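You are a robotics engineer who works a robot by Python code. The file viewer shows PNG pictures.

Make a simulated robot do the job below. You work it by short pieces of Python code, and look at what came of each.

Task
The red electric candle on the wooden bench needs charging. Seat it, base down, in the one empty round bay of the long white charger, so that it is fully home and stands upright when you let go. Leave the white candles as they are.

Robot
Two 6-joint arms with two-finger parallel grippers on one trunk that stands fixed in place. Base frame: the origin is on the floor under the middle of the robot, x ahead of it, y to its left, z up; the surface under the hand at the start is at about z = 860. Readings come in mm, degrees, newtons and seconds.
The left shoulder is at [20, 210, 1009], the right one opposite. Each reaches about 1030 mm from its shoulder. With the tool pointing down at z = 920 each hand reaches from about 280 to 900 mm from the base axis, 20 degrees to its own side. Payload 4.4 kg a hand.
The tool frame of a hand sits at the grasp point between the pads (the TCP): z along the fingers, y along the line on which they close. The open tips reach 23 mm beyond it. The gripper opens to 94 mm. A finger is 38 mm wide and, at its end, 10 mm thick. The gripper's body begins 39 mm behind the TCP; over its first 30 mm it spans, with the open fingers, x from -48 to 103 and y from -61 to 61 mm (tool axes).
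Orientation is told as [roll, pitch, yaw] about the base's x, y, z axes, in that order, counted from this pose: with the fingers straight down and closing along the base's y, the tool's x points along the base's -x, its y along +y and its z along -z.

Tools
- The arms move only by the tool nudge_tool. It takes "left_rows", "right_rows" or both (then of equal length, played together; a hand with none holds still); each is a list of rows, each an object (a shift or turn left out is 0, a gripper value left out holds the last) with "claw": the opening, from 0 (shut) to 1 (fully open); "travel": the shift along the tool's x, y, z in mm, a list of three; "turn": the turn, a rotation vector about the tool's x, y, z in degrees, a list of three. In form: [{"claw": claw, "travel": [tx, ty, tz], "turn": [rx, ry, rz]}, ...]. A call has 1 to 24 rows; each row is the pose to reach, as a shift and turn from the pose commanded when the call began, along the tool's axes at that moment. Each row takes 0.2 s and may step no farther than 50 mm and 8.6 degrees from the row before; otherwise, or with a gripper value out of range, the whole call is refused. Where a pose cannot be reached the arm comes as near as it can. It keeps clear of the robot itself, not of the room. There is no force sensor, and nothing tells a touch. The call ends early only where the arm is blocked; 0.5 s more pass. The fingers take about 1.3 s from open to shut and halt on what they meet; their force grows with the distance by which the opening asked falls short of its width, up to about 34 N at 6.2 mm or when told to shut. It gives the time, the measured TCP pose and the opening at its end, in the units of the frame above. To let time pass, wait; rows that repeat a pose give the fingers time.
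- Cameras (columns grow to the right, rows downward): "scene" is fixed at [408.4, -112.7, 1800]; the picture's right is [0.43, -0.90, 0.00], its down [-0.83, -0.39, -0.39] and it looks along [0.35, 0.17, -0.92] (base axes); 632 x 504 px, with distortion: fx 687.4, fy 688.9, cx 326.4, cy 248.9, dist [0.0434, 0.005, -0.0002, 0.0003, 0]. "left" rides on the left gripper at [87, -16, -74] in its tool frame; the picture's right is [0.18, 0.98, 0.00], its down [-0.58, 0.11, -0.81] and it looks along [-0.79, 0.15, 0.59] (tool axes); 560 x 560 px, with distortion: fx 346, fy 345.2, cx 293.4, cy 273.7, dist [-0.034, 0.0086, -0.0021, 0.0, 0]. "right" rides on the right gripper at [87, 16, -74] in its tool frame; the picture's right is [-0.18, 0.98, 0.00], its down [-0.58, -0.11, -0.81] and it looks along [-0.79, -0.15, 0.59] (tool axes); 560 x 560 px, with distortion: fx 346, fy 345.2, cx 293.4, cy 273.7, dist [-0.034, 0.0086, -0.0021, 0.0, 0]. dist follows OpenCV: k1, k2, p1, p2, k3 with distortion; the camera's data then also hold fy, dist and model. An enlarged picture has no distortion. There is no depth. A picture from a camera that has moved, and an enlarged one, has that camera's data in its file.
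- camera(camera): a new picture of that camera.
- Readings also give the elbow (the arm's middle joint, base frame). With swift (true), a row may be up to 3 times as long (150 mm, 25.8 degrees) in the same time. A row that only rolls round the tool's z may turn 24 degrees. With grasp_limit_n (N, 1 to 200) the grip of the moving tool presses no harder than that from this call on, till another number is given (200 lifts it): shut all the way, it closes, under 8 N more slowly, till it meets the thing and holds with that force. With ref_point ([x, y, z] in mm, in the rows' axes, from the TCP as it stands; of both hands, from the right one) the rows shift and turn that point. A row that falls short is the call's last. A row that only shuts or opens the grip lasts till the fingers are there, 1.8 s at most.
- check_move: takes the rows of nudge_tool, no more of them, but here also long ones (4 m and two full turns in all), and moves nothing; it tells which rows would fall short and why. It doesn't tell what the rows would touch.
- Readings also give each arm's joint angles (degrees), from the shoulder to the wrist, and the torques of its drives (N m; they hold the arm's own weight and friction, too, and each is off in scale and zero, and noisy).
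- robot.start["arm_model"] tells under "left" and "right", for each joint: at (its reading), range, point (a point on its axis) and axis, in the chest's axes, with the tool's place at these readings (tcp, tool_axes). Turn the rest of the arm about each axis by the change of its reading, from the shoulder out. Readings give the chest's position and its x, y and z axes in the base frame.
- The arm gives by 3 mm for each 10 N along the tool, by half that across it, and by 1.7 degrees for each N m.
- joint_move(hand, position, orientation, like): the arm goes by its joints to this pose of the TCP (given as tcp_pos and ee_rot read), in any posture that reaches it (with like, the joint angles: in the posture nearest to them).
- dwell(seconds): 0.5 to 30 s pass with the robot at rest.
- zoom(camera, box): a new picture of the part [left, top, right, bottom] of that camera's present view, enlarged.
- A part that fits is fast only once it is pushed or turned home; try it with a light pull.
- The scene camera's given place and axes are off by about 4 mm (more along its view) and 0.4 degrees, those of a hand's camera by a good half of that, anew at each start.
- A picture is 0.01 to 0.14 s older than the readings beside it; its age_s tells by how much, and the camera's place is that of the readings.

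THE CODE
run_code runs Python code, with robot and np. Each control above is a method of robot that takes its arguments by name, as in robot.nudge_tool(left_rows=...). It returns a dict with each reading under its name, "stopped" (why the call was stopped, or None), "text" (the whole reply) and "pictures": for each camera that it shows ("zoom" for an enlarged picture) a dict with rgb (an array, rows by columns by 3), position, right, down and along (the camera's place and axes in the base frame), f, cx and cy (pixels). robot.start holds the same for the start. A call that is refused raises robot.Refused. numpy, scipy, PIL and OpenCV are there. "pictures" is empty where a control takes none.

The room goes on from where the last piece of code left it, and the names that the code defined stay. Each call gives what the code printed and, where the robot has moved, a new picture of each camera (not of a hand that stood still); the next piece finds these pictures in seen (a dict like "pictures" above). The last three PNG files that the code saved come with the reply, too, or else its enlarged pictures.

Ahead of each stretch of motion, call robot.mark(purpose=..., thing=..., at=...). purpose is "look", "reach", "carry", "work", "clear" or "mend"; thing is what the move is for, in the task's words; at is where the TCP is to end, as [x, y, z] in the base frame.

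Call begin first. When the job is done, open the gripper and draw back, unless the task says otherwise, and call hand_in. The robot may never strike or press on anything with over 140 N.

Request:
begin()

```text
The code runs in /workdir/runs/start0.
t: 0.0
left_tcp_pos: [511.3, 256.2, 1163.9]
left_ee_rot: [-0.1, 0.0, 0.0]
left_grip_width: 94.2
left_joint angles: [-15.7, 11.8, 0.0, 107.2, -20.7, 68.0, 24.6]
left_joint torques: [-5.29, -17.14, -0.28, -11.21, -1.13, -0.05, 0.13]
left_elbow: [150.9, 328.1, 1441.3]
right_tcp_pos: [625.8, -289.3, 1145.5]
right_ee_rot: [0.0, 0.0, 0.1]
right_grip_width: 94.0
right_joint angles: [-9.3, 25.3, 0.0, 87.7, -20.9, 71.6, 16.8]
right_joint torques: [-9.89, -26.38, -1.91, -11.54, -1.34, -0.04, -0.19]
right_elbow: [252.0, -313.8, 1404.0]
chest position: [0.4, -0.9, 1008.7]
chest axes: [[1.0, 0.0, 0.0], [0.0, 1.0, 0.0], [0.0, 0.0, 1.0]]
at 0 s; pictures: scene, right, left
```

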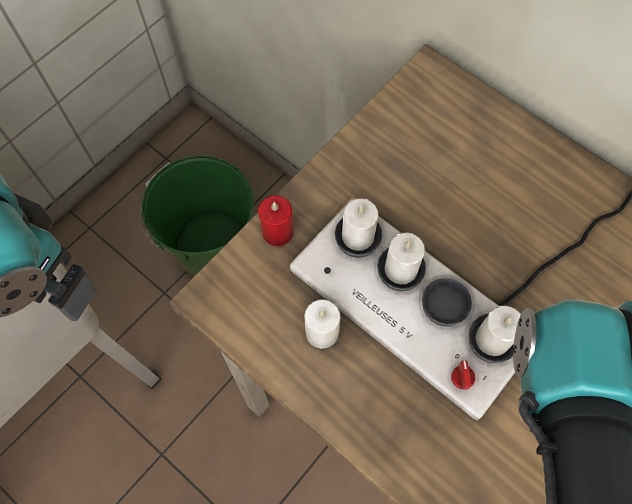

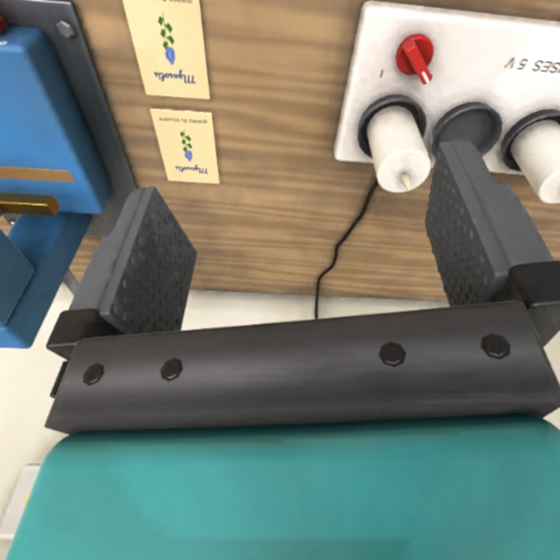

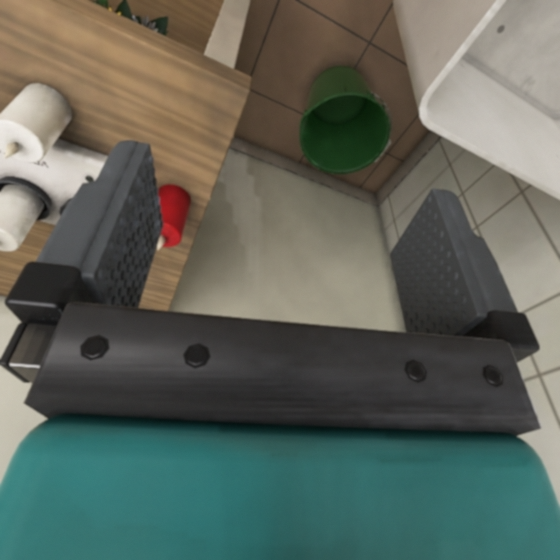

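```python
import numpy as np, cv2
from PIL import Image
print(robot.start.keys())
for k,v in robot.start['pictures'].items():
    print(k,{a:b for a,b in v.items() if a!='rgb'})
print(robot.start['arm_model'])
z1=robot.zoom(camera='scene',box=[236,170,346,280])
z2=robot.zoom(camera='scene',box=[380,220,530,370])
z3=robot.zoom(camera='scene',box=[260,170,540,440])
for z in (z1,z2,z3):
    print({a:b for a,b in z['pictures']['zoom'].items() if a!='rgb'}, z['pictures']['zoom']['rgb'].shape)
```

```text
dict_keys(['stopped', 'text', 't', 'left_tcp_pos', 'left_ee_rot', 'left_grip_width', 'left_joint angles', 'left_joint torques', 'left_elbow', 'right_tcp_pos', 'right_ee_rot', 'right_grip_width', 'right_joint angles', 'right_joint torques', 'right_elbow', 'chest position', 'chest axes', 'pictures', 'arm_model'])
scene {'position': array([ 408.4, -112.7, 1800. ]), 'right': array([ 0.428 , -0.9038,  0.    ]), 'down': array([-0.832 , -0.394 , -0.3906]), 'along': array([ 0.353 ,  0.1672, -0.9206]), 'f': 687.4, 'cx': 326.4, 'cy': 248.9, 'fy': 688.9, 'dist': array([ 0.0434,  0.005 , -0.0002,  0.0003,  0.    ]), 'model': 'radial', 'age_s': 0.093}
right {'position': array([ 538.8, -271.2, 1219.6]), 'right': array([ 1.846e-01,  9.828e-01, -3.000e-04]), 'down': array([ 0.5814, -0.109 ,  0.8063]), 'along': array([ 0.7924, -0.1491, -0.5915]), 'f': 346.0, 'cx': 293.4, 'cy': 273.7, 'fy': 345.2, 'dist': array([-0.034 ,  0.0086, -0.0021,  0.    ,  0.    ]), 'model': 'radial', 'age_s': 0.079}
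left {'position': array([ 424.6,  239.1, 1237.5]), 'right': array([-0.1808,  0.9835, -0.0019]), 'down': array([0.5812, 0.1085, 0.8065]), 'along': array([ 0.7934,  0.1448, -0.5912]), 'f': 346.0, 'cx': 293.4, 'cy': 273.7, 'fy': 345.2, 'dist': array([-0.034 ,  0.0086, -0.0021,  0.    ,  0.    ]), 'model': 'radial', 'age_s': 0.09}
{'left': {'at': [-15.67, 11.83, 0.0, 107.15, -20.72, 67.95, 24.65], 'range': [[-129.0, 129.0], [-84.0, 118.0], [0.0, 0.0], [2.0, 147.0], [-164.0, 164.0], [-115.0, 115.0], [-172.0, 172.0]], 'point': [[20.0, 148.4, -167.7], [20.0, 209.6, 0.0], [47.7, 249.4, 131.6], [151.0, 329.2, 434.6], [269.9, 290.4, 425.8], [511.6, 256.8, 331.4], [511.6, 256.7, 261.4]], 'axis': [[0.0, 0.3429, 0.9394], [0.2701, 0.9045, -0.3302], [0.0, 0.0, 0.0], [0.2701, 0.9045, -0.3302], [-0.8422, 0.3881, 0.3742], [0.4177, 0.9086, -0.0022], [-0.0003, 0.0025, 1.0]], 'slides': [False, False, False, False, False, False, False], 'tcp': [511.6, 256.4, 154.4], 'tool_axes': [[-1.0, 0.0008, -0.0003], [0.0008, 1.0, -0.0025], [0.0003, -0.0025, -1.0]]}, 'right': {'at': [-9.33, 25.26, 0.0, 87.68, -20.88, 71.64, 16.77], 'range': [[-129.0, 129.0], [-84.0, 118.0], [0.0, 0.0], [2.0, 147.0], [-164.0, 164.0], [-115.0, 115.0], [-172.0, 172.0]], 'point': [[20.0, -148.4, -167.7], [20.0, -209.6, 0.0], [79.1, -244.0, 122.5], [253.5, -312.6, 394.0], [377.0, -290.7, 393.0], [626.2, -289.3, 313.7], [626.2, -289.3, 243.7]], 'axis': [[0.0, 0.3429, -0.9394], [-0.1621, 0.9269, 0.3384], [0.0, 0.0, 0.0], [-0.1621, 0.9269, 0.3384], [0.9087, 0.2739, -0.315], [-0.2885, 0.9575, 0.0001], [0.0, 0.0001, -1.0]], 'slides': [False, False, False, False, False, False, False], 'tcp': [626.2, -289.3, 136.7], 'tool_axes': [[-1.0, 0.0, 0.0], [0.0, 1.0, 0.0001], [0.0, 0.0001, -1.0]]}}
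{'position': array([ 408.4, -112.7, 1800. ]), 'right': array([ 0.428 , -0.9038,  0.    ]), 'down': array([-0.832 , -0.394 , -0.3906]), 'along': array([ 0.353 ,  0.1672, -0.9206]), 'f': 3160.8, 'cx': 478.5, 'cy': 361.5, 'age_s': 0.093} (504, 632, 3)
{'position': array([ 408.4, -112.7, 1800. ]), 'right': array([ 0.428 , -0.9038,  0.    ]), 'down': array([-0.832 , -0.394 , -0.3906]), 'along': array([ 0.353 ,  0.1672, -0.9206]), 'f': 2319.6, 'cx': -116.4, 'cy': 97.2, 'age_s': 0.093} (504, 632, 3)
{'position': array([ 408.4, -112.7, 1800. ]), 'right': array([ 0.428 , -0.9038,  0.    ]), 'down': array([-0.832 , -0.394 , -0.3906]), 'along': array([ 0.353 ,  0.1672, -0.9206]), 'f': 1290.3, 'cx': 178.6, 'cy': 147.5, 'age_s': 0.093} (504, 632, 3)
at 0 s; pictures: 002_zoom.png, 003_zoom.png, 004_zoom.png
```

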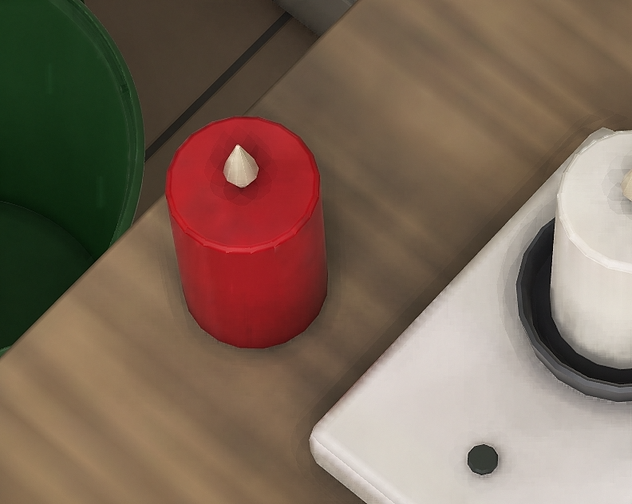

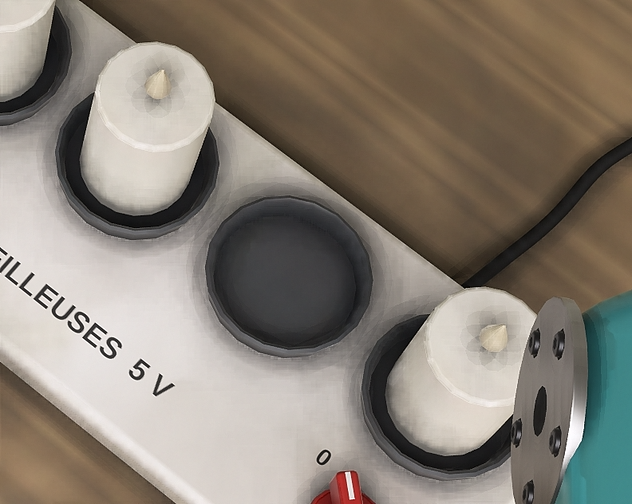

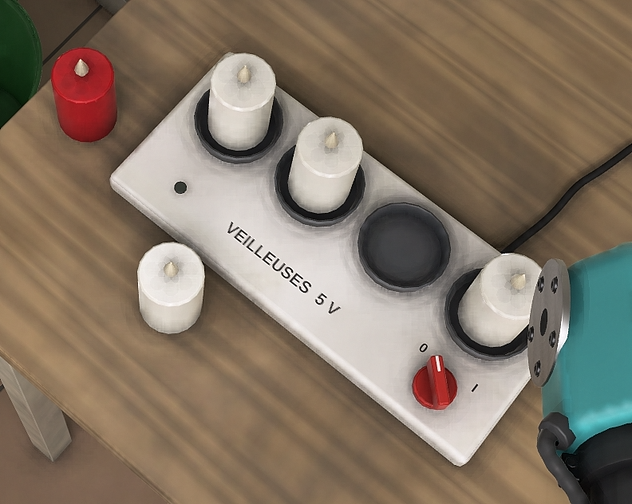

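```python
Z={'sc_red':z1['pictures']['zoom'],'sc_bay':z2['pictures']['zoom'],'sc_all':z3['pictures']['zoom']}
Z['l_red']=robot.zoom(camera='left',box=[115,160,225,270])['pictures']['zoom']
Z['r_bay']=robot.zoom(camera='right',box=[350,40,560,250])['pictures']['zoom']
Z['l_ch']=robot.zoom(camera='left',box=[0,70,200,270])['pictures']['zoom']
for k in Z: print(k,{a:b for a,b in Z[k].items() if a!='rgb'},Z[k]['rgb'].shape)
```

```text
sc_red {'position': array([ 408.4, -112.7, 1800. ]), 'right': array([ 0.428 , -0.9038,  0.    ]), 'down': array([-0.832 , -0.394 , -0.3906]), 'along': array([ 0.353 ,  0.1672, -0.9206]), 'f': 3160.8, 'cx': 478.5, 'cy': 361.5, 'age_s': 0.093} (504, 632, 3)
sc_bay {'position': array([ 408.4, -112.7, 1800. ]), 'right': array([ 0.428 , -0.9038,  0.    ]), 'down': array([-0.832 , -0.394 , -0.3906]), 'along': array([ 0.353 ,  0.1672, -0.9206]), 'f': 2319.6, 'cx': -116.4, 'cy': 97.2, 'age_s': 0.093} (504, 632, 3)
sc_all {'position': array([ 408.4, -112.7, 1800. ]), 'right': array([ 0.428 , -0.9038,  0.    ]), 'down': array([-0.832 , -0.394 , -0.3906]), 'along': array([ 0.353 ,  0.1672, -0.9206]), 'f': 1290.3, 'cx': 178.6, 'cy': 147.5, 'age_s': 0.093} (504, 632, 3)
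l_red {'position': array([ 424.6,  239.1, 1237.5]), 'right': array([-0.1808,  0.9835, -0.0019]), 'down': array([0.5812, 0.1085, 0.8065]), 'along': array([ 0.7934,  0.1448, -0.5912]), 'f': 1733.2, 'cx': 903.0, 'cy': 576.5, 'age_s': 0.09} (560, 560, 3)
r_bay {'position': array([ 538.8, -271.2, 1219.6]), 'right': array([ 1.846e-01,  9.828e-01, -3.000e-04]), 'down': array([ 0.5814, -0.109 ,  0.8063]), 'along': array([ 0.7924, -0.1491, -0.5915]), 'f': 894.9, 'cx': -146.5, 'cy': 619.9, 'age_s': 0.079} (560, 560, 3)
l_ch {'position': array([ 424.6,  239.1, 1237.5]), 'right': array([-0.1808,  0.9835, -0.0019]), 'down': array([0.5812, 0.1085, 0.8065]), 'along': array([ 0.7934,  0.1448, -0.5912]), 'f': 935.1, 'cx': 813.1, 'cy': 566.0, 'age_s': 0.09} (560, 560, 3)
at 0 s; pictures: 005_zoom.png, 006_zoom.png, 007_zoom.png
```

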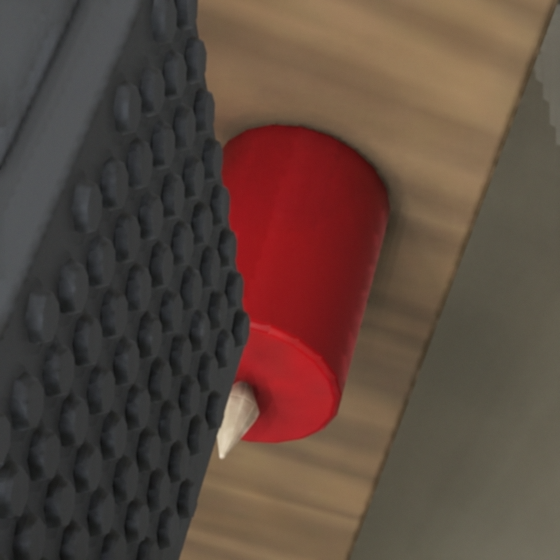

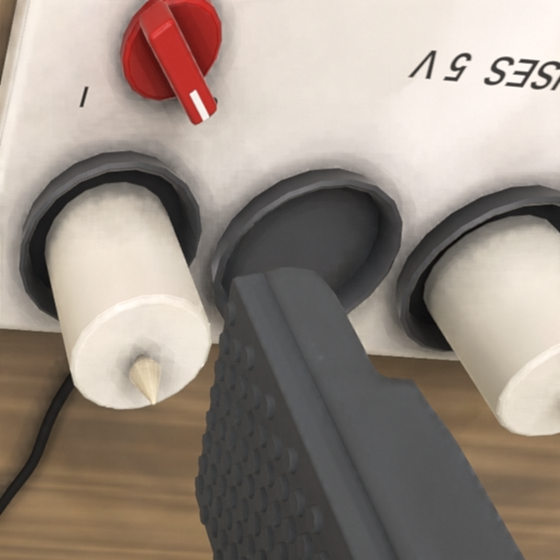

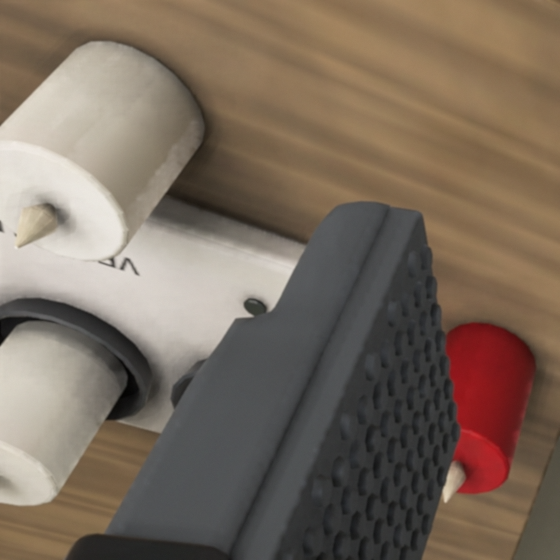

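```python
def ray(p,u,v):
    if 'dist' in p and p.get('dist') is not None:
        K=np.array([[p['f'],0,p['cx']],[0,p['fy'],p['cy']],[0,0,1]])
        x,y=cv2.undistortPoints(np.array([[[u,v]]],float),K,np.array(p['dist'])).ravel()
    else:
        x=(u-p['cx'])/p['f'];y=(v-p['cy'])/p['f']
    d=p['right']*x+p['down']*y+p['along']
    return np.array(p['position'],float),d/np.linalg.norm(d)
def tri(*obs):
    A=np.zeros((3,3));b=np.zeros(3);rs=[]
    for p,u,v in obs:
        o,d=ray(p,u,v);M=np.eye(3)-np.outer(d,d);A+=M;b+=M@o;rs.append((o,d,M))
    X=np.linalg.solve(A,b)
    return X.round(1),[round(float(np.linalg.norm(M@(X-o))),1) for o,d,M in rs]
def onz(p,u,v,z):
    o,d=ray(p,u,v);return o+d*(z-o[2])/d[2]
def proj(p,X):
    X=np.atleast_2d(X)-p['position']
    x=X@p['right']/(X@p['along']);y=X@p['down']/(X@p['along'])
    if p.get('dist') is not None:
        k1,k2,p1,p2,k3=p['dist'];r2=x*x+y*y;g=1+k1*r2+k2*r2*r2
        x,y=x*g+2*p1*x*y+p2*(r2+2*x*x),y*g+p1*(r2+2*y*y)+2*p2*x*y
        return np.c_[x*p['f']+p['cx'],y*p['fy']+p['cy']]
    return np.c_[x*p['f']+p['cx'],y*p['f']+p['cy']]
print('red tip',tri((Z['sc_red'],238,145),(Z['l_red'],221,459)))
print('loose tip',tri((Z['sc_all'],171,260),(Z['l_ch'],16,248)))
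print('LED',tri((Z['sc_red'],483,458),(Z['l_ch'],254,305)))
print('right tip',tri((Z['sc_bay'],499,325),(Z['r_bay'],154,405)))
print('knob mark',tri((Z['sc_bay'],348,473),(Z['r_bay'],205,117)))
print('I mark',tri((Z['sc_all'],475,388),(Z['r_bay'],84,97)))
print('V',tri((Z['sc_bay'],159,397),(Z['r_bay'],428,52)))
def circ(P):
    P=np.array(P)[:,:2];A=np.c_[2*P,np.ones(len(P))];s=np.linalg.lstsq(A,(P**2).sum(1),rcond=None)[0]
    c=s[:2];r=np.sqrt(s[2]+c@c);return c.round(1),round(r,1),np.round(np.linalg.norm(P-c,axis=1)-r,1)
for z in (850,860,870):
    print('red base',z,circ([onz(Z['sc_red'],u,v,z) for u,v in [(183,295),(196,323),(222,343),(256,348),(290,340),(317,316),(328,287)]]),
      circ([onz(Z['l_red'],u,v,z) for u,v in [(226,146),(250,129),(283,124),(320,131),(355,149),(380,177),(389,205)]]))
for z in (920,930,940):
    print('red top',z,circ([onz(Z['sc_red'],u,v,z) for u,v in [(166,186),(185,140),(243,117),(298,135),(320,182),(300,229),(245,252),(187,233)]]),
      circ([onz(Z['l_red'],u,v,z) for u,v in [(252,323),(295,335),(328,368),(338,400),(320,430),(280,442),(245,439)]]))
for z in (890,900,910):
    print('bay',z,circ([onz(Z['sc_bay'],u,v,z) for u,v in [(205,270),(226,219),(285,196),(345,217),(371,272),(350,326),(290,349),(230,327)]]))
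```

```text
red tip (array([761.1, 134.2, 971.2]), [3.7, 3.7])
loose tip (array([654.5,   9.9, 967.5]), [4.1, 4.1])
LED (array([730.3,  39.1, 895.6]), [4.1, 4.1])
right tip (array([ 732.8, -209.8, 1001.2]), [5.6, 5.6])
knob mark (array([ 684.4, -184.8,  925.2]), [6.2, 6.2])
I mark (array([ 680.9, -218.7,  905.2]), [6.3, 6.3])
V (array([ 692. , -106.7,  893.1]), [7.0, 7.0])
red base 850 (array([767.1, 138.8]), np.float64(24.2), array([-0.1,  0. ,  0.2, -0.2,  0.1, -0. ,  0. ])) (array([789.9, 128.8]), np.float64(23.9), array([-0. ,  0. ,  0. , -0. ,  0.1, -0.2,  0.1]))
red base 860 (array([763.3, 136.1]), np.float64(23.9), array([-0.1,  0. ,  0.2, -0.2,  0.1, -0. ,  0. ])) (array([780.5, 131.7]), np.float64(23.3), array([-0. ,  0. ,  0. , -0. ,  0.1, -0.1,  0.1]))
red base 870 (array([759.5, 133.5]), np.float64(23.7), array([-0.1,  0. ,  0.2, -0.2,  0.1, -0. ,  0. ])) (array([771.1, 134.5]), np.float64(22.7), array([-0. ,  0. ,  0. , -0. ,  0.1, -0.1,  0.1]))
red top 920 (array([768.7, 138.7]), np.float64(23.7), array([ 0.1,  0.2, -0.5,  0.1,  0.2,  0.1, -0.3,  0.1])) (array([796. , 126.9]), np.float64(24.6), array([-0.7,  1.1, -0.3, -0.4, -0. ,  0.3, -0. ]))
red top 930 (array([764.6, 135.8]), np.float64(23.4), array([ 0.1,  0.2, -0.4,  0.1,  0.2,  0.1, -0.3,  0.1])) (array([784.3, 130.4]), np.float64(23.8), array([-0.7,  1.1, -0.2, -0.4, -0. ,  0.3, -0. ]))
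red top 940 (array([760.5, 133. ]), np.float64(23.1), array([ 0.1,  0.2, -0.4,  0.1,  0.2,  0.1, -0.3,  0.1])) (array([772.6, 134. ]), np.float64(23.1), array([-0.7,  1. , -0.2, -0.4, -0. ,  0.2, -0. ]))
bay 890 (array([ 758.2, -131.8]), np.float64(34.0), array([ 0.3, -0.5, -0.7,  0.9,  0.3, -0.5, -0.7,  0.9]))
bay 900 (array([ 754.3, -131.6]), np.float64(33.6), array([ 0.3, -0.5, -0.7,  0.9,  0.3, -0.5, -0.7,  0.9]))
bay 910 (array([ 750.5, -131.4]), np.float64(33.2), array([ 0.3, -0.5, -0.7,  0.9,  0.3, -0.5, -0.6,  0.9]))
at 0 s; pictures: none, as the robot has not moved
```

```python
Z['sc_bay2']=robot.zoom(camera='scene',box=[405,266,490,336])['pictures']['zoom']
Z['sc_w12']=robot.zoom(camera='scene',box=[320,188,445,298])['pictures']['zoom']
Z['r_bay2']=robot.zoom(camera='right',box=[420,85,520,185])['pictures']['zoom']
for k in ('sc_bay2','sc_w12','r_bay2'):
    im=Z[k]['rgb'].astype(np.float32)/255
    if 'bay' in k: im=im**0.55
    Image.fromarray((im*255).astype(np.uint8)).resize((im.shape[1]*2,im.shape[0]*2),Image.LANCZOS).save(k+'.png')
```

```text
at 0 s; pictures: sc_bay2.png, sc_w12.png, r_bay2.png
```

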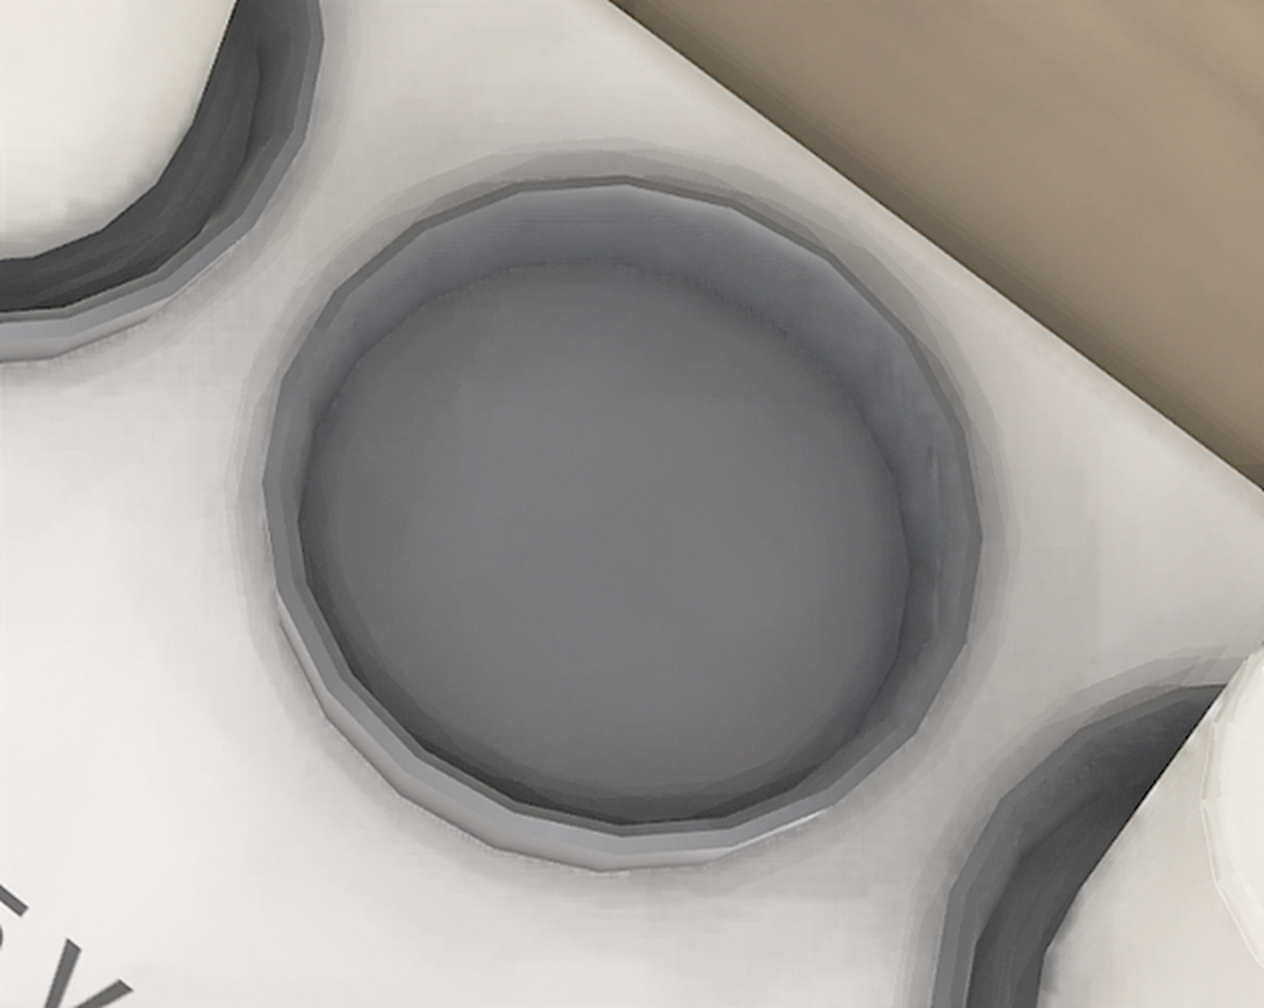

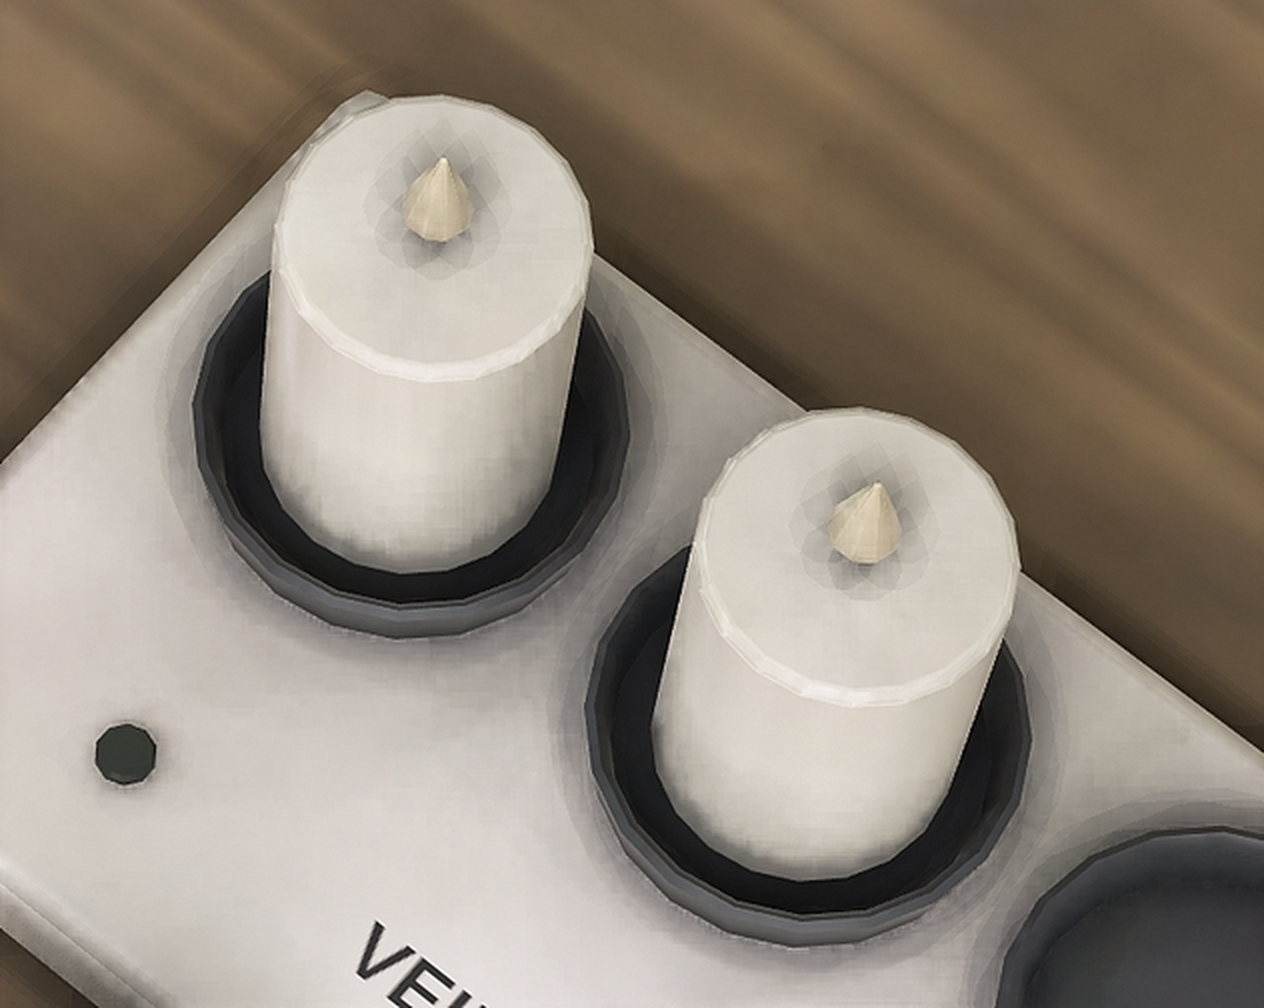

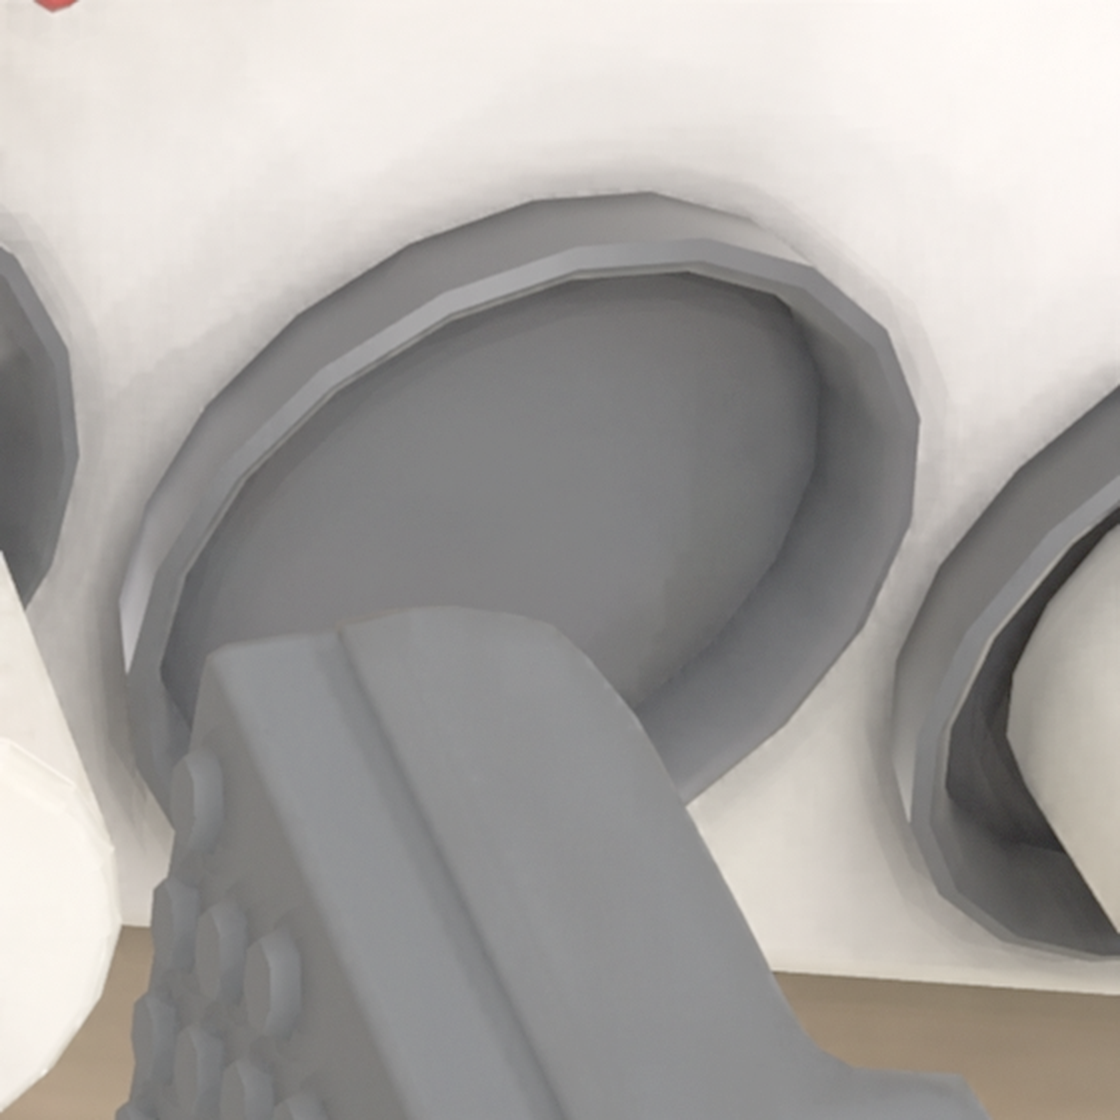

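```python
from scipy.spatial.transform import Rotation as Rot, Slerp
h=lambda L:[((u+.5)/2-.5,(v+.5)/2-.5) for u,v in L]
rim_sc=h([(263,484),(281,378),(333,288),(415,222),(514,183),(625,176),(735,202),(832,256),(912,338),(964,430),(982,537),(966,645),(915,740),(832,805),(731,845),(618,856),(503,832),(402,778),(325,692),(278,590)])
rim_r=h([(919,421),(886,331),(815,266),(703,239),(578,248),(443,295),(322,366),(222,467),(160,575),(911,527),(864,627),(787,724)])
flo_sc=h([(330,410),(365,350),(425,303),(510,268),(600,260),(690,275),(780,325),(855,395),(897,480),(909,570),(895,665)])
flo_r=h([(790,305),(820,380),(815,460),(775,560),(710,645),(640,707)])
for z in (895,905,915):
    print('rim',z,circ([onz(Z['sc_bay2'],u,v,z) for u,v in rim_sc])[:2],circ([onz(Z['r_bay2'],u,v,z) for u,v in rim_r])[:2])
for z in (885,895,905):
    print('floor',z,circ([onz(Z['sc_bay2'],u,v,z) for u,v in flo_sc])[:2],circ([onz(Z['r_bay2'],u,v,z) for u,v in flo_r])[:2])
w1=h([(274,235),(290,180),(330,127),(385,100),(442,95),(505,112),(555,150),(585,200),(594,248),(570,320),(520,362),(440,381),(360,360),(295,305)])
w2=h([(693,545),(706,495),(745,443),(800,413),(860,407),(925,422),(975,460),(1008,510),(1021,570),(1000,640),(945,688),(860,707),(780,685),(715,625)])
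for z in (965,975,985):
    print('w',z,circ([onz(Z['sc_w12'],u,v,z) for u,v in w1])[:2],circ([onz(Z['sc_w12'],u,v,z) for u,v in w2])[:2])
for z in (990,1000): print(z,onz(Z['sc_w12'],222,78,z),onz(Z['sc_w12'],439,241,z),onz(Z['sc_bay'],499,325,z))
R0=np.diag([-1.,1,-1])
def Rof(rpy): return Rot.from_euler('xyz',rpy,degrees=True).as_matrix()@R0
def rows_from(p0,Rm0,poses,claws=None):
    rows=[]
    for i,(p,Rm) in enumerate(poses):
        r={'travel':[float(x) for x in Rm0.T@(np.array(p)-p0)],'turn':[float(x) for x in Rot.from_matrix(Rm0.T@Rm).as_rotvec(degrees=True)]}
        if claws is not None and claws[i] is not None: r['claw']=float(claws[i])
        rows.append(r)
    return rows
S=robot.start
for hand in ('left','right'):
  for yaw in (-100,-70,80):
    p0=np.array(S[hand+'_tcp_pos']);Rm0=Rof(S[hand+'_ee_rot'])
    poses=[([765,135,1060],Rof([0,0,yaw])),([765,135,935],Rof([0,0,yaw])),([765,135,1060],Rof([0,0,yaw])),([755,-131,1060],Rof([0,0,yaw])),([755,-131,965],Rof([0,0,yaw]))]
    try:
        r=robot.check_move(**{hand+'_rows':rows_from(p0,Rm0,poses)});print(hand,yaw,r['text'])
    except robot.Refused as e: print(hand,yaw,'ref',e)
```

```text
rim 895 (array([ 755.3, -132.3]), np.float64(34.5)) (array([ 772.3, -132.1]), np.float64(34.9))
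rim 905 (array([ 751.4, -132.1]), np.float64(34.1)) (array([ 765.1, -136.4]), np.float64(33.8))
rim 915 (array([ 747.6, -131.9]), np.float64(33.7)) (array([ 757.9, -140.7]), np.float64(32.7))
floor 885 (array([ 755.2, -132.4]), np.float64(29.5)) (array([ 771.7, -133.3]), np.float64(30.6))
floor 895 (array([ 751.4, -132.2]), np.float64(29.2)) (array([ 764.8, -137.4]), np.float64(29.7))
floor 905 (array([ 747.6, -132. ]), np.float64(28.9)) (array([ 757.8, -141.5]), np.float64(28.7))
w 965 (array([794.8,  18.9]), np.float64(23.3)) (array([774.5, -56.8]), np.float64(23.5))
w 975 (array([790.2,  17.3]), np.float64(23.0)) (array([770.1, -57.5]), np.float64(23.2))
w 985 (array([785.6,  15.7]), np.float64(22.8)) (array([765.7, -58.2]), np.float64(22.9))
990 [795.54235684  18.89995786 990.        ] [775.05386566 -56.89646226 990.        ] [ 733.46308706 -206.69055775  990.        ]
1000 [ 790.76282157   17.27526703 1000.        ] [ 770.52727473  -57.58539483 1000.        ] [ 729.44996252 -205.5301805  1000.        ]
left -100 every row is in reach
left -70 every row is in reach
left 80 every row is in reach
right -100 right hand would fall short: row 1, 3 (row 1: the arm is stretched; short by 8.0 mm and 2.0 degrees; another posture of the arm reaches the last pose)
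right -70 right hand would fall short: row 1, 3 (row 1: the arm is stretched; short by 9.0 mm and 1.0 degrees; another posture of the arm reaches the last pose)
right 80 right hand would fall short: row 1, 3 (row 1: the arm is stretched; short by 9.0 mm and 1.0 degrees; another posture of the arm reaches the last pose)
at 0 s; pictures: scene
```

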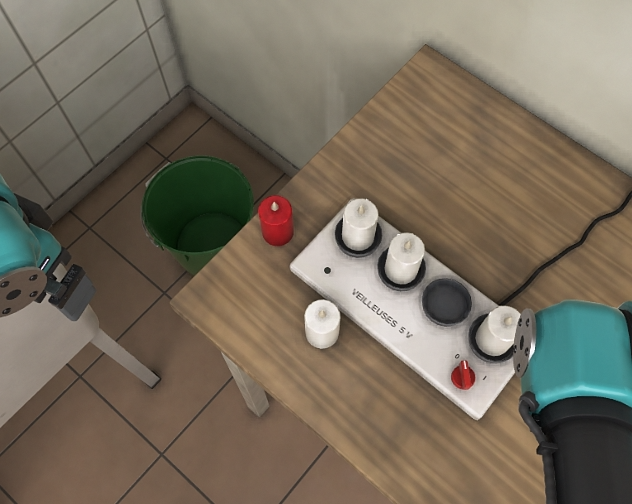

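```python
from scipy.interpolate import CubicSpline, PchipInterpolator
cmd={'p':np.array(S['left_tcp_pos'],float),'R':Rof(S['left_ee_rot'])}
def ease(t): return 0.5-0.5*np.cos(np.pi*t)
def plan(way,R1=None,n=10,claw=None):
    p0,Ra=cmd['p'],cmd['R'];R1=Ra if R1 is None else R1
    W=np.vstack([p0]+[np.array(w,float) for w in way])
    s=np.r_[0,np.cumsum(np.linalg.norm(np.diff(W,axis=0),axis=1))];s/=s[-1]
    f=PchipInterpolator(s,W,axis=0)
    sl=Slerp([0,1],Rot.from_matrix(np.array([Ra,R1])))
    T=ease(np.arange(1,n+1)/n)
    poses=[(f(t),sl(min(t,1)).as_matrix()) for t in T]
    cl=None if claw is None else [claw[0]+(claw[1]-claw[0])*t for t in T]
    return poses,rows_from(p0,Ra,poses,cl)
def show(r):
    print({k:r[k] for k in ('stopped','t','left_tcp_pos','left_ee_rot','left_grip_width','left_joint angles','left_joint torques','left_elbow')})
def go(poses,rows,**kw):
    r=robot.nudge_tool(left_rows=rows,**kw)
    cmd['p'],cmd['R']=np.array(poses[-1][0]),poses[-1][1]
    show(r);return r
RG=Rof([0,0,-70])
poses,rows=plan([[650,205,1125],[758,150,1040]],RG,n=14)
print(robot.check_move(left_rows=rows)['text'])
robot.mark(purpose='reach',thing='red electric candle',at=[758,150,1040])
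r1=go(poses,rows)
```

```text
every row is in reach
{'stopped': None, 't': 3.2, 'left_tcp_pos': [758.9, 151.5, 1039.0], 'left_ee_rot': [0.0, -0.3, -70.0], 'left_grip_width': 94.2, 'left_joint angles': [-14.8, 49.6, 0.0, 65.3, -20.2, 71.5, -47.6], 'left_joint torques': [-11.13, -36.28, -0.59, -11.03, -1.17, -0.12, 0.18], 'left_elbow': [388.1, 209.5, 1297.1]}
at 3 s; pictures: scene, left
```

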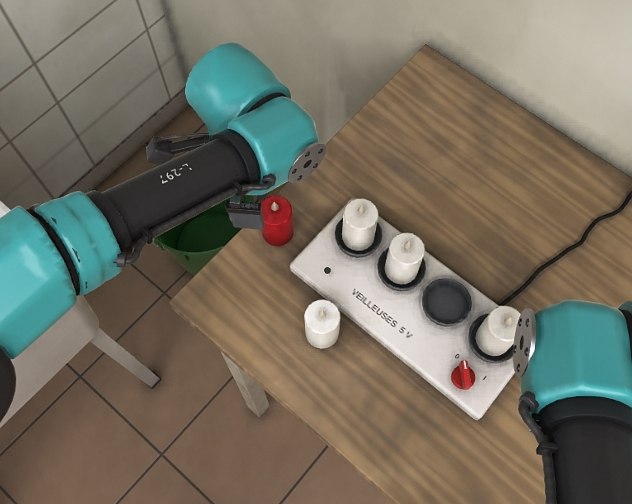

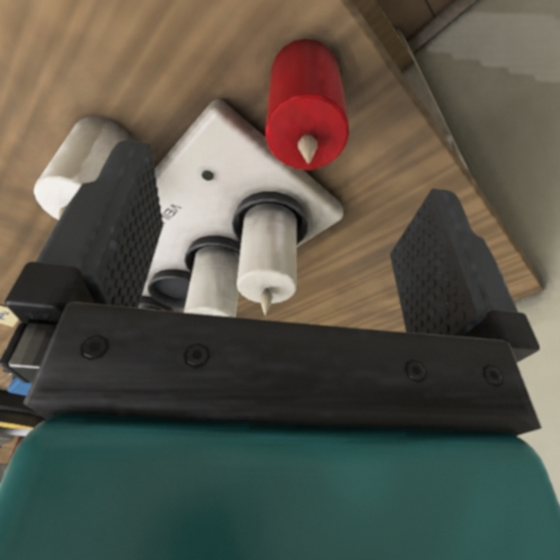

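```python
Z['l2_red']=robot.zoom(camera='left',box=[235,30,380,175])['pictures']['zoom']
Z['l2_row']=robot.zoom(camera='left',box=[140,160,310,330])['pictures']['zoom']
Z['l2_bay']=robot.zoom(camera='left',box=[130,230,225,325])['pictures']['zoom']
for k in ('l2_red','l2_row','l2_bay'):
    im=Z[k]['rgb'].astype(np.float32)/255
    im=im**0.7
    Image.fromarray((im*255).astype(np.uint8)).resize((im.shape[1]*2,im.shape[0]*2),Image.LANCZOS).save(k+'.png')
    print({a:b for a,b in Z[k].items() if a!='rgb'})
```

```text
{'position': array([ 713.3,  225.8, 1111.5]), 'right': array([ 0.8598,  0.5105, -0.0023]), 'down': array([ 0.3024, -0.5058,  0.8079]), 'along': array([ 0.4112, -0.6954, -0.5893]), 'f': 1307.3, 'cx': 225.7, 'cy': 933.9, 'age_s': 0.08}
{'position': array([ 713.3,  225.8, 1111.5]), 'right': array([ 0.8598,  0.5105, -0.0023]), 'down': array([ 0.3024, -0.5058,  0.8079]), 'along': array([ 0.4112, -0.6954, -0.5893]), 'f': 1128.3, 'cx': 504.9, 'cy': 373.8, 'age_s': 0.08}
{'position': array([ 713.3,  225.8, 1111.5]), 'right': array([ 0.8598,  0.5105, -0.0023]), 'down': array([ 0.3024, -0.5058,  0.8079]), 'along': array([ 0.4112, -0.6954, -0.5893]), 'f': 2010.6, 'cx': 957.9, 'cy': 256.4, 'age_s': 0.08}
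at 3 s; pictures: l2_red.png, l2_row.png, l2_bay.png
```

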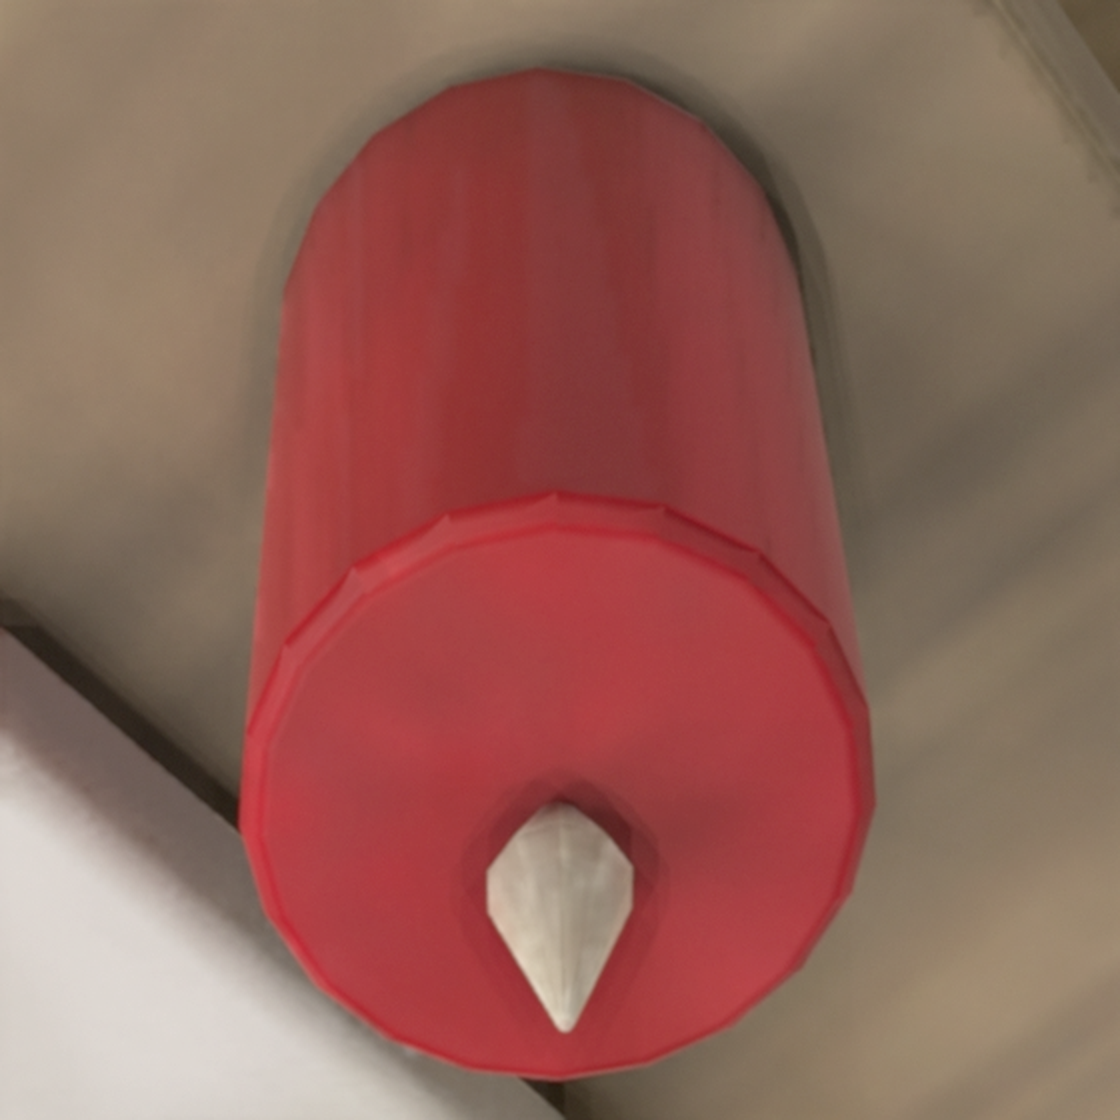

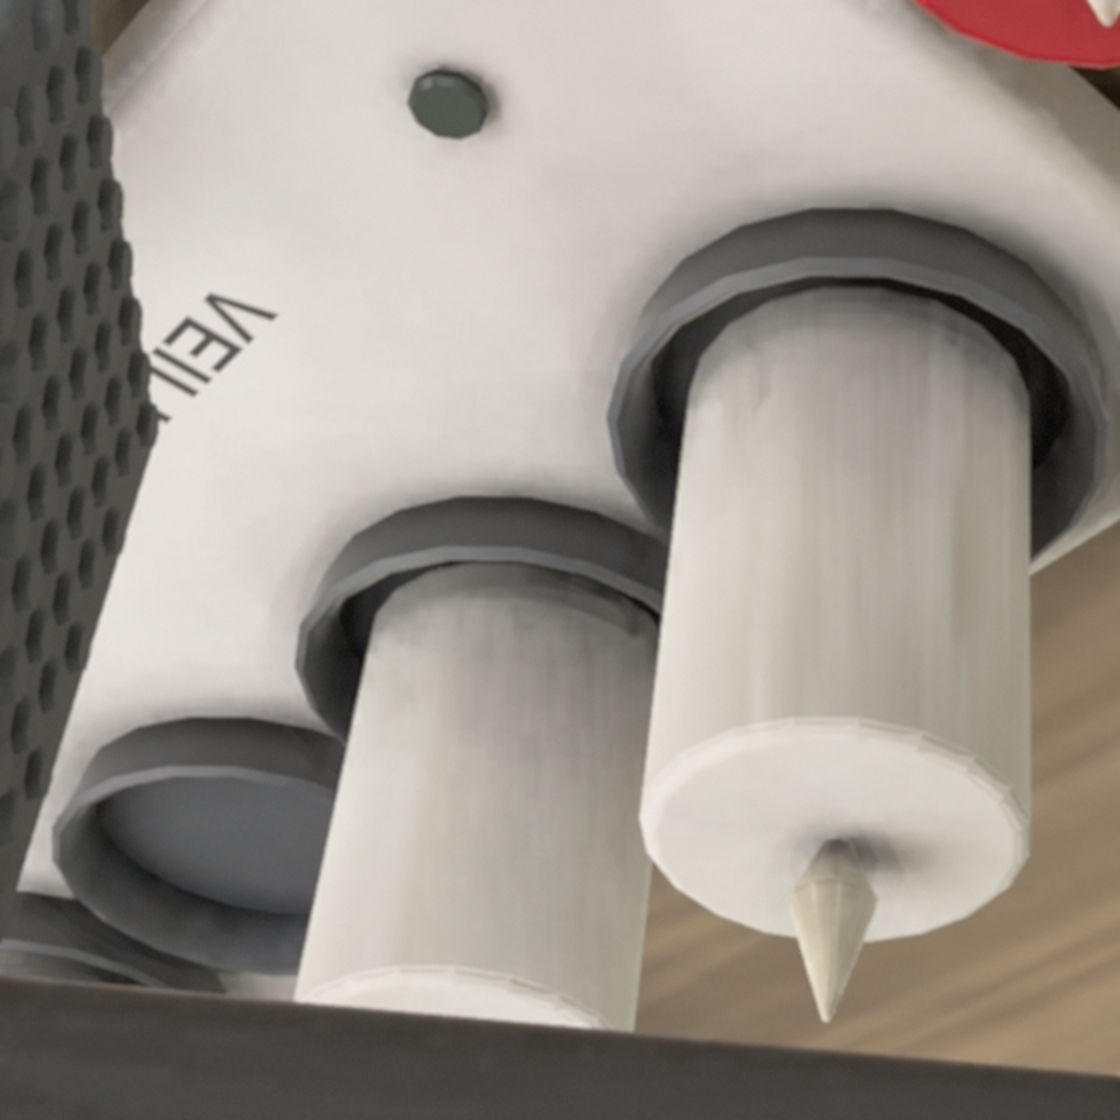

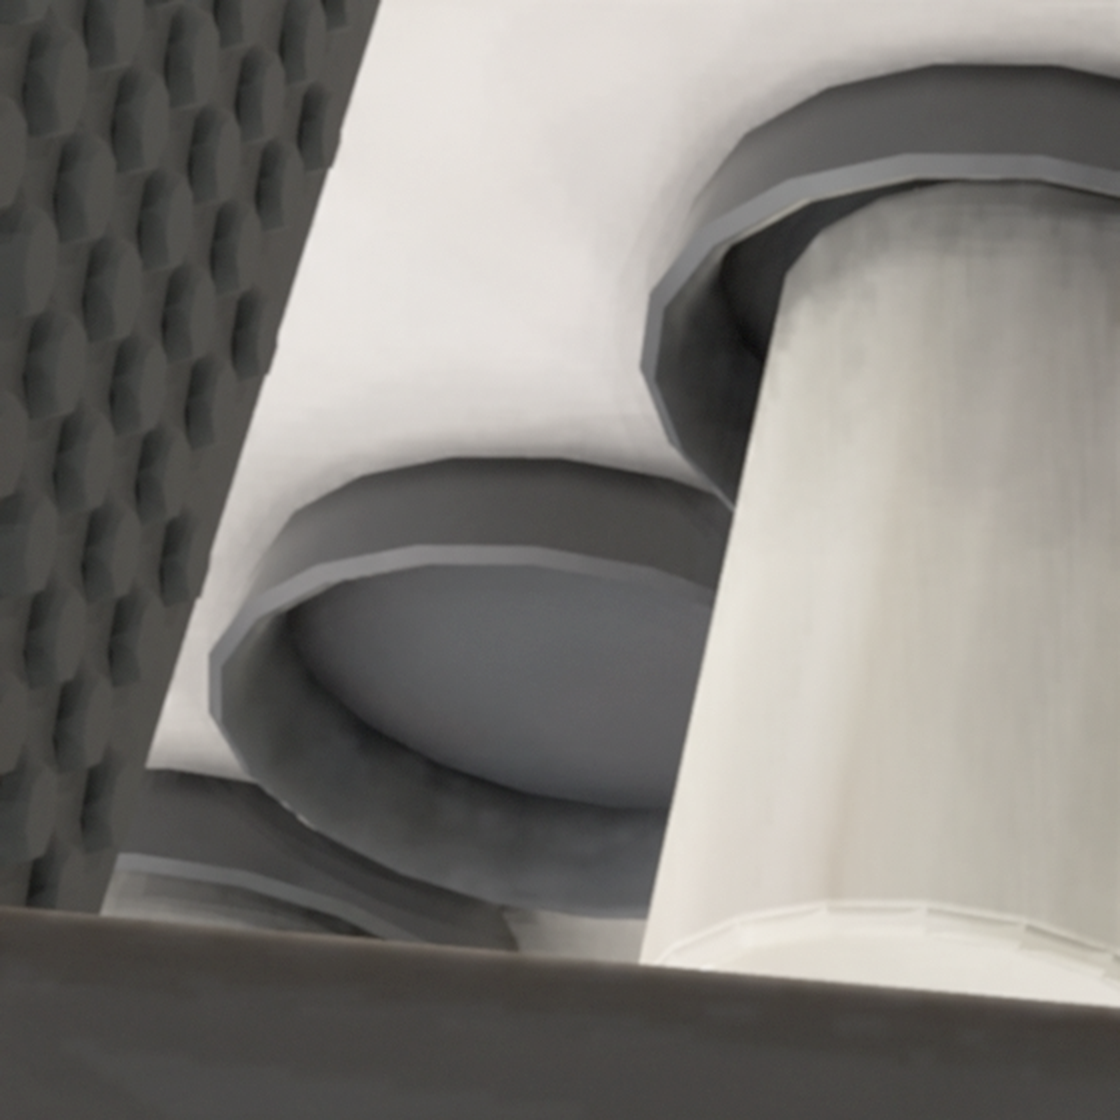

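```python
from scipy.optimize import least_squares
H=lambda u,v:((u+.5)/2-.5,(v+.5)/2-.5)
VIEW={'sc_red':'sc','sc_bay':'sc','sc_all':'sc','sc_bay2':'sc','sc_w12':'sc','l_red':'l1','l_ch':'l1','r_bay':'r1','r_bay2':'r1','l2_red':'l2','l2_row':'l2','l2_bay':'l2'}
PTS={'redtip':[('sc_red',238,145),('l_red',221.5,459),('l2_red',*H(566,1031))],
 'loosetip':[('sc_all',171,260),('l_ch',16,248)],
 'led':[('sc_w12',*H(126,752)),('l_ch',254,306),('l2_row',*H(448,107))],
 'w1tip':[('sc_w12',*H(444,158)),('l2_row',*H(826,1021))],
 'w4tip':[('sc_bay',499,325),('r_bay',154,405)],
 'Vbot':[('sc_w12',*H(360,977)),('l2_row',*H(212,296)),('l_ch',126,258)],
 'I':[('sc_all',475,388),('r_bay',84,97)],
 'V2':[('sc_bay',159,397),('r_bay',428,52)]}
CIR={'redbase':[('sc_red',[(183,295),(196,323),(222,343),(256,348),(290,340),(317,316),(328,287)]),('l_red',[(226,146),(250,129),(283,124),(320,131),(355,149),(380,177),(389,205)]),
   ('l2_red',h([(286,290),(314,211),(371,138),(449,88),(538,68),(628,80),(704,123),(765,190),(797,270)]))],
 'redtop':[('sc_red',[(166,186),(320,182),(300,229),(245,253),(187,234)]),('l_red',[(252,323),(295,335),(328,368),(338,400)]),
   ('l2_red',h([(249,733),(286,643),(353,567),(447,515),(556,491),(664,506),(760,551),(831,624),(870,712),(876,803),(240,826)]))],
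 'rim':[('sc_bay2',rim_sc),('r_bay2',rim_r),('l2_bay',h([(210,714),(211,655),(250,602),(322,563),(420,545),(530,546),(640,565),(240,770),(400,872),(520,906),(630,917)]))],
 'floor':[('sc_bay2',flo_sc),('r_bay2',flo_r),('l2_bay',h([(292,625),(312,675),(370,727),(460,772),(560,798),(655,807)]))],
 'rimfoot':[('sc_bay2',h([(327,718),(400,795),(496,848),(604,871),(712,861)])),('r_bay2',h([(120,605),(145,512),(204,408),(297,315),(412,243),(534,201),(652,192),(750,218)])),('l2_bay',h([(293,513),(360,477),(452,457),(556,459),(660,478)]))],
 'w1top':[('sc_w12',h([(274,235),(594,248),(570,320),(520,362),(440,381),(360,360),(295,305)])),('l2_row',h([(641,812),(665,768),(725,730),(790,718),(855,717),(920,733),(975,762),(1015,805),(1029,850)]))],
}
def solve(verbose=True):
    views=sorted(set(VIEW.values()));cams=['s','l','r']
    pn=list(PTS);cn=list(CIR)
    x0=[np.zeros(6*3+6*len(views))]
    for k in pn: x0.append(tri(*[(Z[a],u,v) for a,u,v in PTS[k]])[0])
    for k in cn: x0.append(CI[k])
    x0=np.concatenate(x0)
    def cam(x,name):
        p=Z[name];v=VIEW[name];c=cams.index(v[0]);i=views.index(v)
        M=np.c_[p['right'],p['down'],p['along']];U,_,Vt=np.linalg.svd(M);M=U@Vt
        e=x[6*c:6*c+6]+x[18+6*i:24+6*i]
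        M2=M@Rot.from_rotvec(e[3:],degrees=True).as_matrix()
        return dict(position=p['position']+M@e[:3],right=M2[:,0],down=M2[:,1],along=M2[:,2],f=p['f'],cx=p['cx'],cy=p['cy'])
    o=18+6*len(views)
    def res(x):
        C={n:cam(x,n) for n in VIEW};r=[]
        r+=list(x[:6]/[4,4,6,.4,.4,.4])+list(x[6:12]/[2.3,2.3,3,.25,.25,.25])+list(x[12:18]/[2.3,2.3,3,.25,.25,.25])
        r+=list(x[18:o]/np.tile([.5,.5,.5,.12,.12,.12],len(views)))
        for i,k in enumerate(pn):
            X=x[o+3*i:o+3*i+3]
            for a,u,v in PTS[k]:
                oo,d=ray(C[a],u,v);w=X-oo;r+=list((w-d*(w@d))/0.5)
        q=o+3*len(pn)
        for i,k in enumerate(cn):
            cx,cy,cz,rr=x[q+4*i:q+4*i+4]
            for a,L in CIR[k]:
                for u,v in L:
                    P=onz(C[a],u,v,cz);r.append((np.hypot(P[0]-cx,P[1]-cy)-rr)/0.5)
        g=lambda k:x[q+4*cn.index(k):q+4*cn.index(k)+4]
        r+=list((g('redbase')-g('redtop'))[[0,1,3]]/0.3)+list((g('rim')-g('floor'))[:2]/0.3)+list((g('rim')-g('rimfoot'))[:2]/0.3)
        r+=list((x[o:o+2]-g('redtop')[:2])/0.3)
        return np.array(r)
    s=least_squares(res,x0,loss='soft_l1');x=s.x
    sd=np.sqrt(np.diag(np.linalg.inv(s.jac.T@s.jac)))
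    print('rms',np.sqrt(np.mean(s.fun**2)).round(2),'max',abs(s.fun).max().round(1))
    for c in range(3):print(cams[c],x[6*c:6*c+6].round(2))
    for i,v in enumerate(views):print(v,x[18+6*i:24+6*i].round(2))
    out={}
    for i,k in enumerate(pn):out[k]=x[o+3*i:o+3*i+3];print(k,out[k].round(1),sd[o+3*i:o+3*i+3].round(1))
    q=o+3*len(pn)
    for i,k in enumerate(cn):out[k]=x[q+4*i:q+4*i+4];print(k,out[k].round(1),sd[q+4*i:q+4*i+4].round(1))
    out['x']=x;out['C']={n:cam(x,n) for n in VIEW}
    return out
CI={'redbase':[765,135,865,23],'redtop':[765,135,940,23],'rim':[755,-135,905,34],'floor':[755,-135,895,29],'rimfoot':[755,-135,895,34],'w1top':[790,17,975,23]}
B=solve()
```

```text
rms 0.5 max 2.8
s [ 2.73 -0.1  -3.77  0.62  0.3  -0.12]
l [ 0.57  1.44 -0.63  0.13  0.07  0.01]
r [-1.48 -1.89  1.48 -0.02 -0.15 -0.15]
l1 [ 0.05 -0.25  0.28  0.14  0.1   0.01]
l2 [-0.02  0.34 -0.31 -0.07 -0.07 -0.01]
r1 [-0.06 -0.07  0.04 -0.   -0.03 -0.03]
sc [ 0.04 -0.   -0.02  0.03  0.02 -0.01]
redtip [777.5 133.6 960. ] [1.8 1.7 3.1]
loosetip [665.4   6.1 959.6] [1.6 1.5 3.2]
led [744.9  35.8 883.9] [1.7 1.6 3.4]
w1tip [812.4  17.5 984.9] [2.  1.7 2.9]
w4tip [ 749.7 -212.3  984.3] [2.3 2.1 3.3]
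Vbot [727.8 -12.5 882.6] [1.7 1.6 3.4]
I [ 695.  -222.   884.8] [2.2 2.1 4.6]
V2 [ 702.2 -107.9  883.1] [1.8 1.8 3.7]
redbase [777.4 133.8 862.   23.8] [1.8 1.7 3.5 0.3]
redtop [777.4 133.6 934.   23.8] [1.8 1.7 3.2 0.2]
rim [ 770.6 -136.2  893.9   34.8] [2.  1.8 3.3 0.2]
floor [ 770.8 -136.3  882.7   30. ] [2.  1.9 3.4 0.3]
rimfoot [ 770.6 -136.2  882.3   32.8] [2.  1.8 3.3 0.4]
w1top [812.2  17.4 958.9  23.7] [1.9 1.6 2.9 0.3]
at 3 s; pictures: none, as the robot has not moved
```

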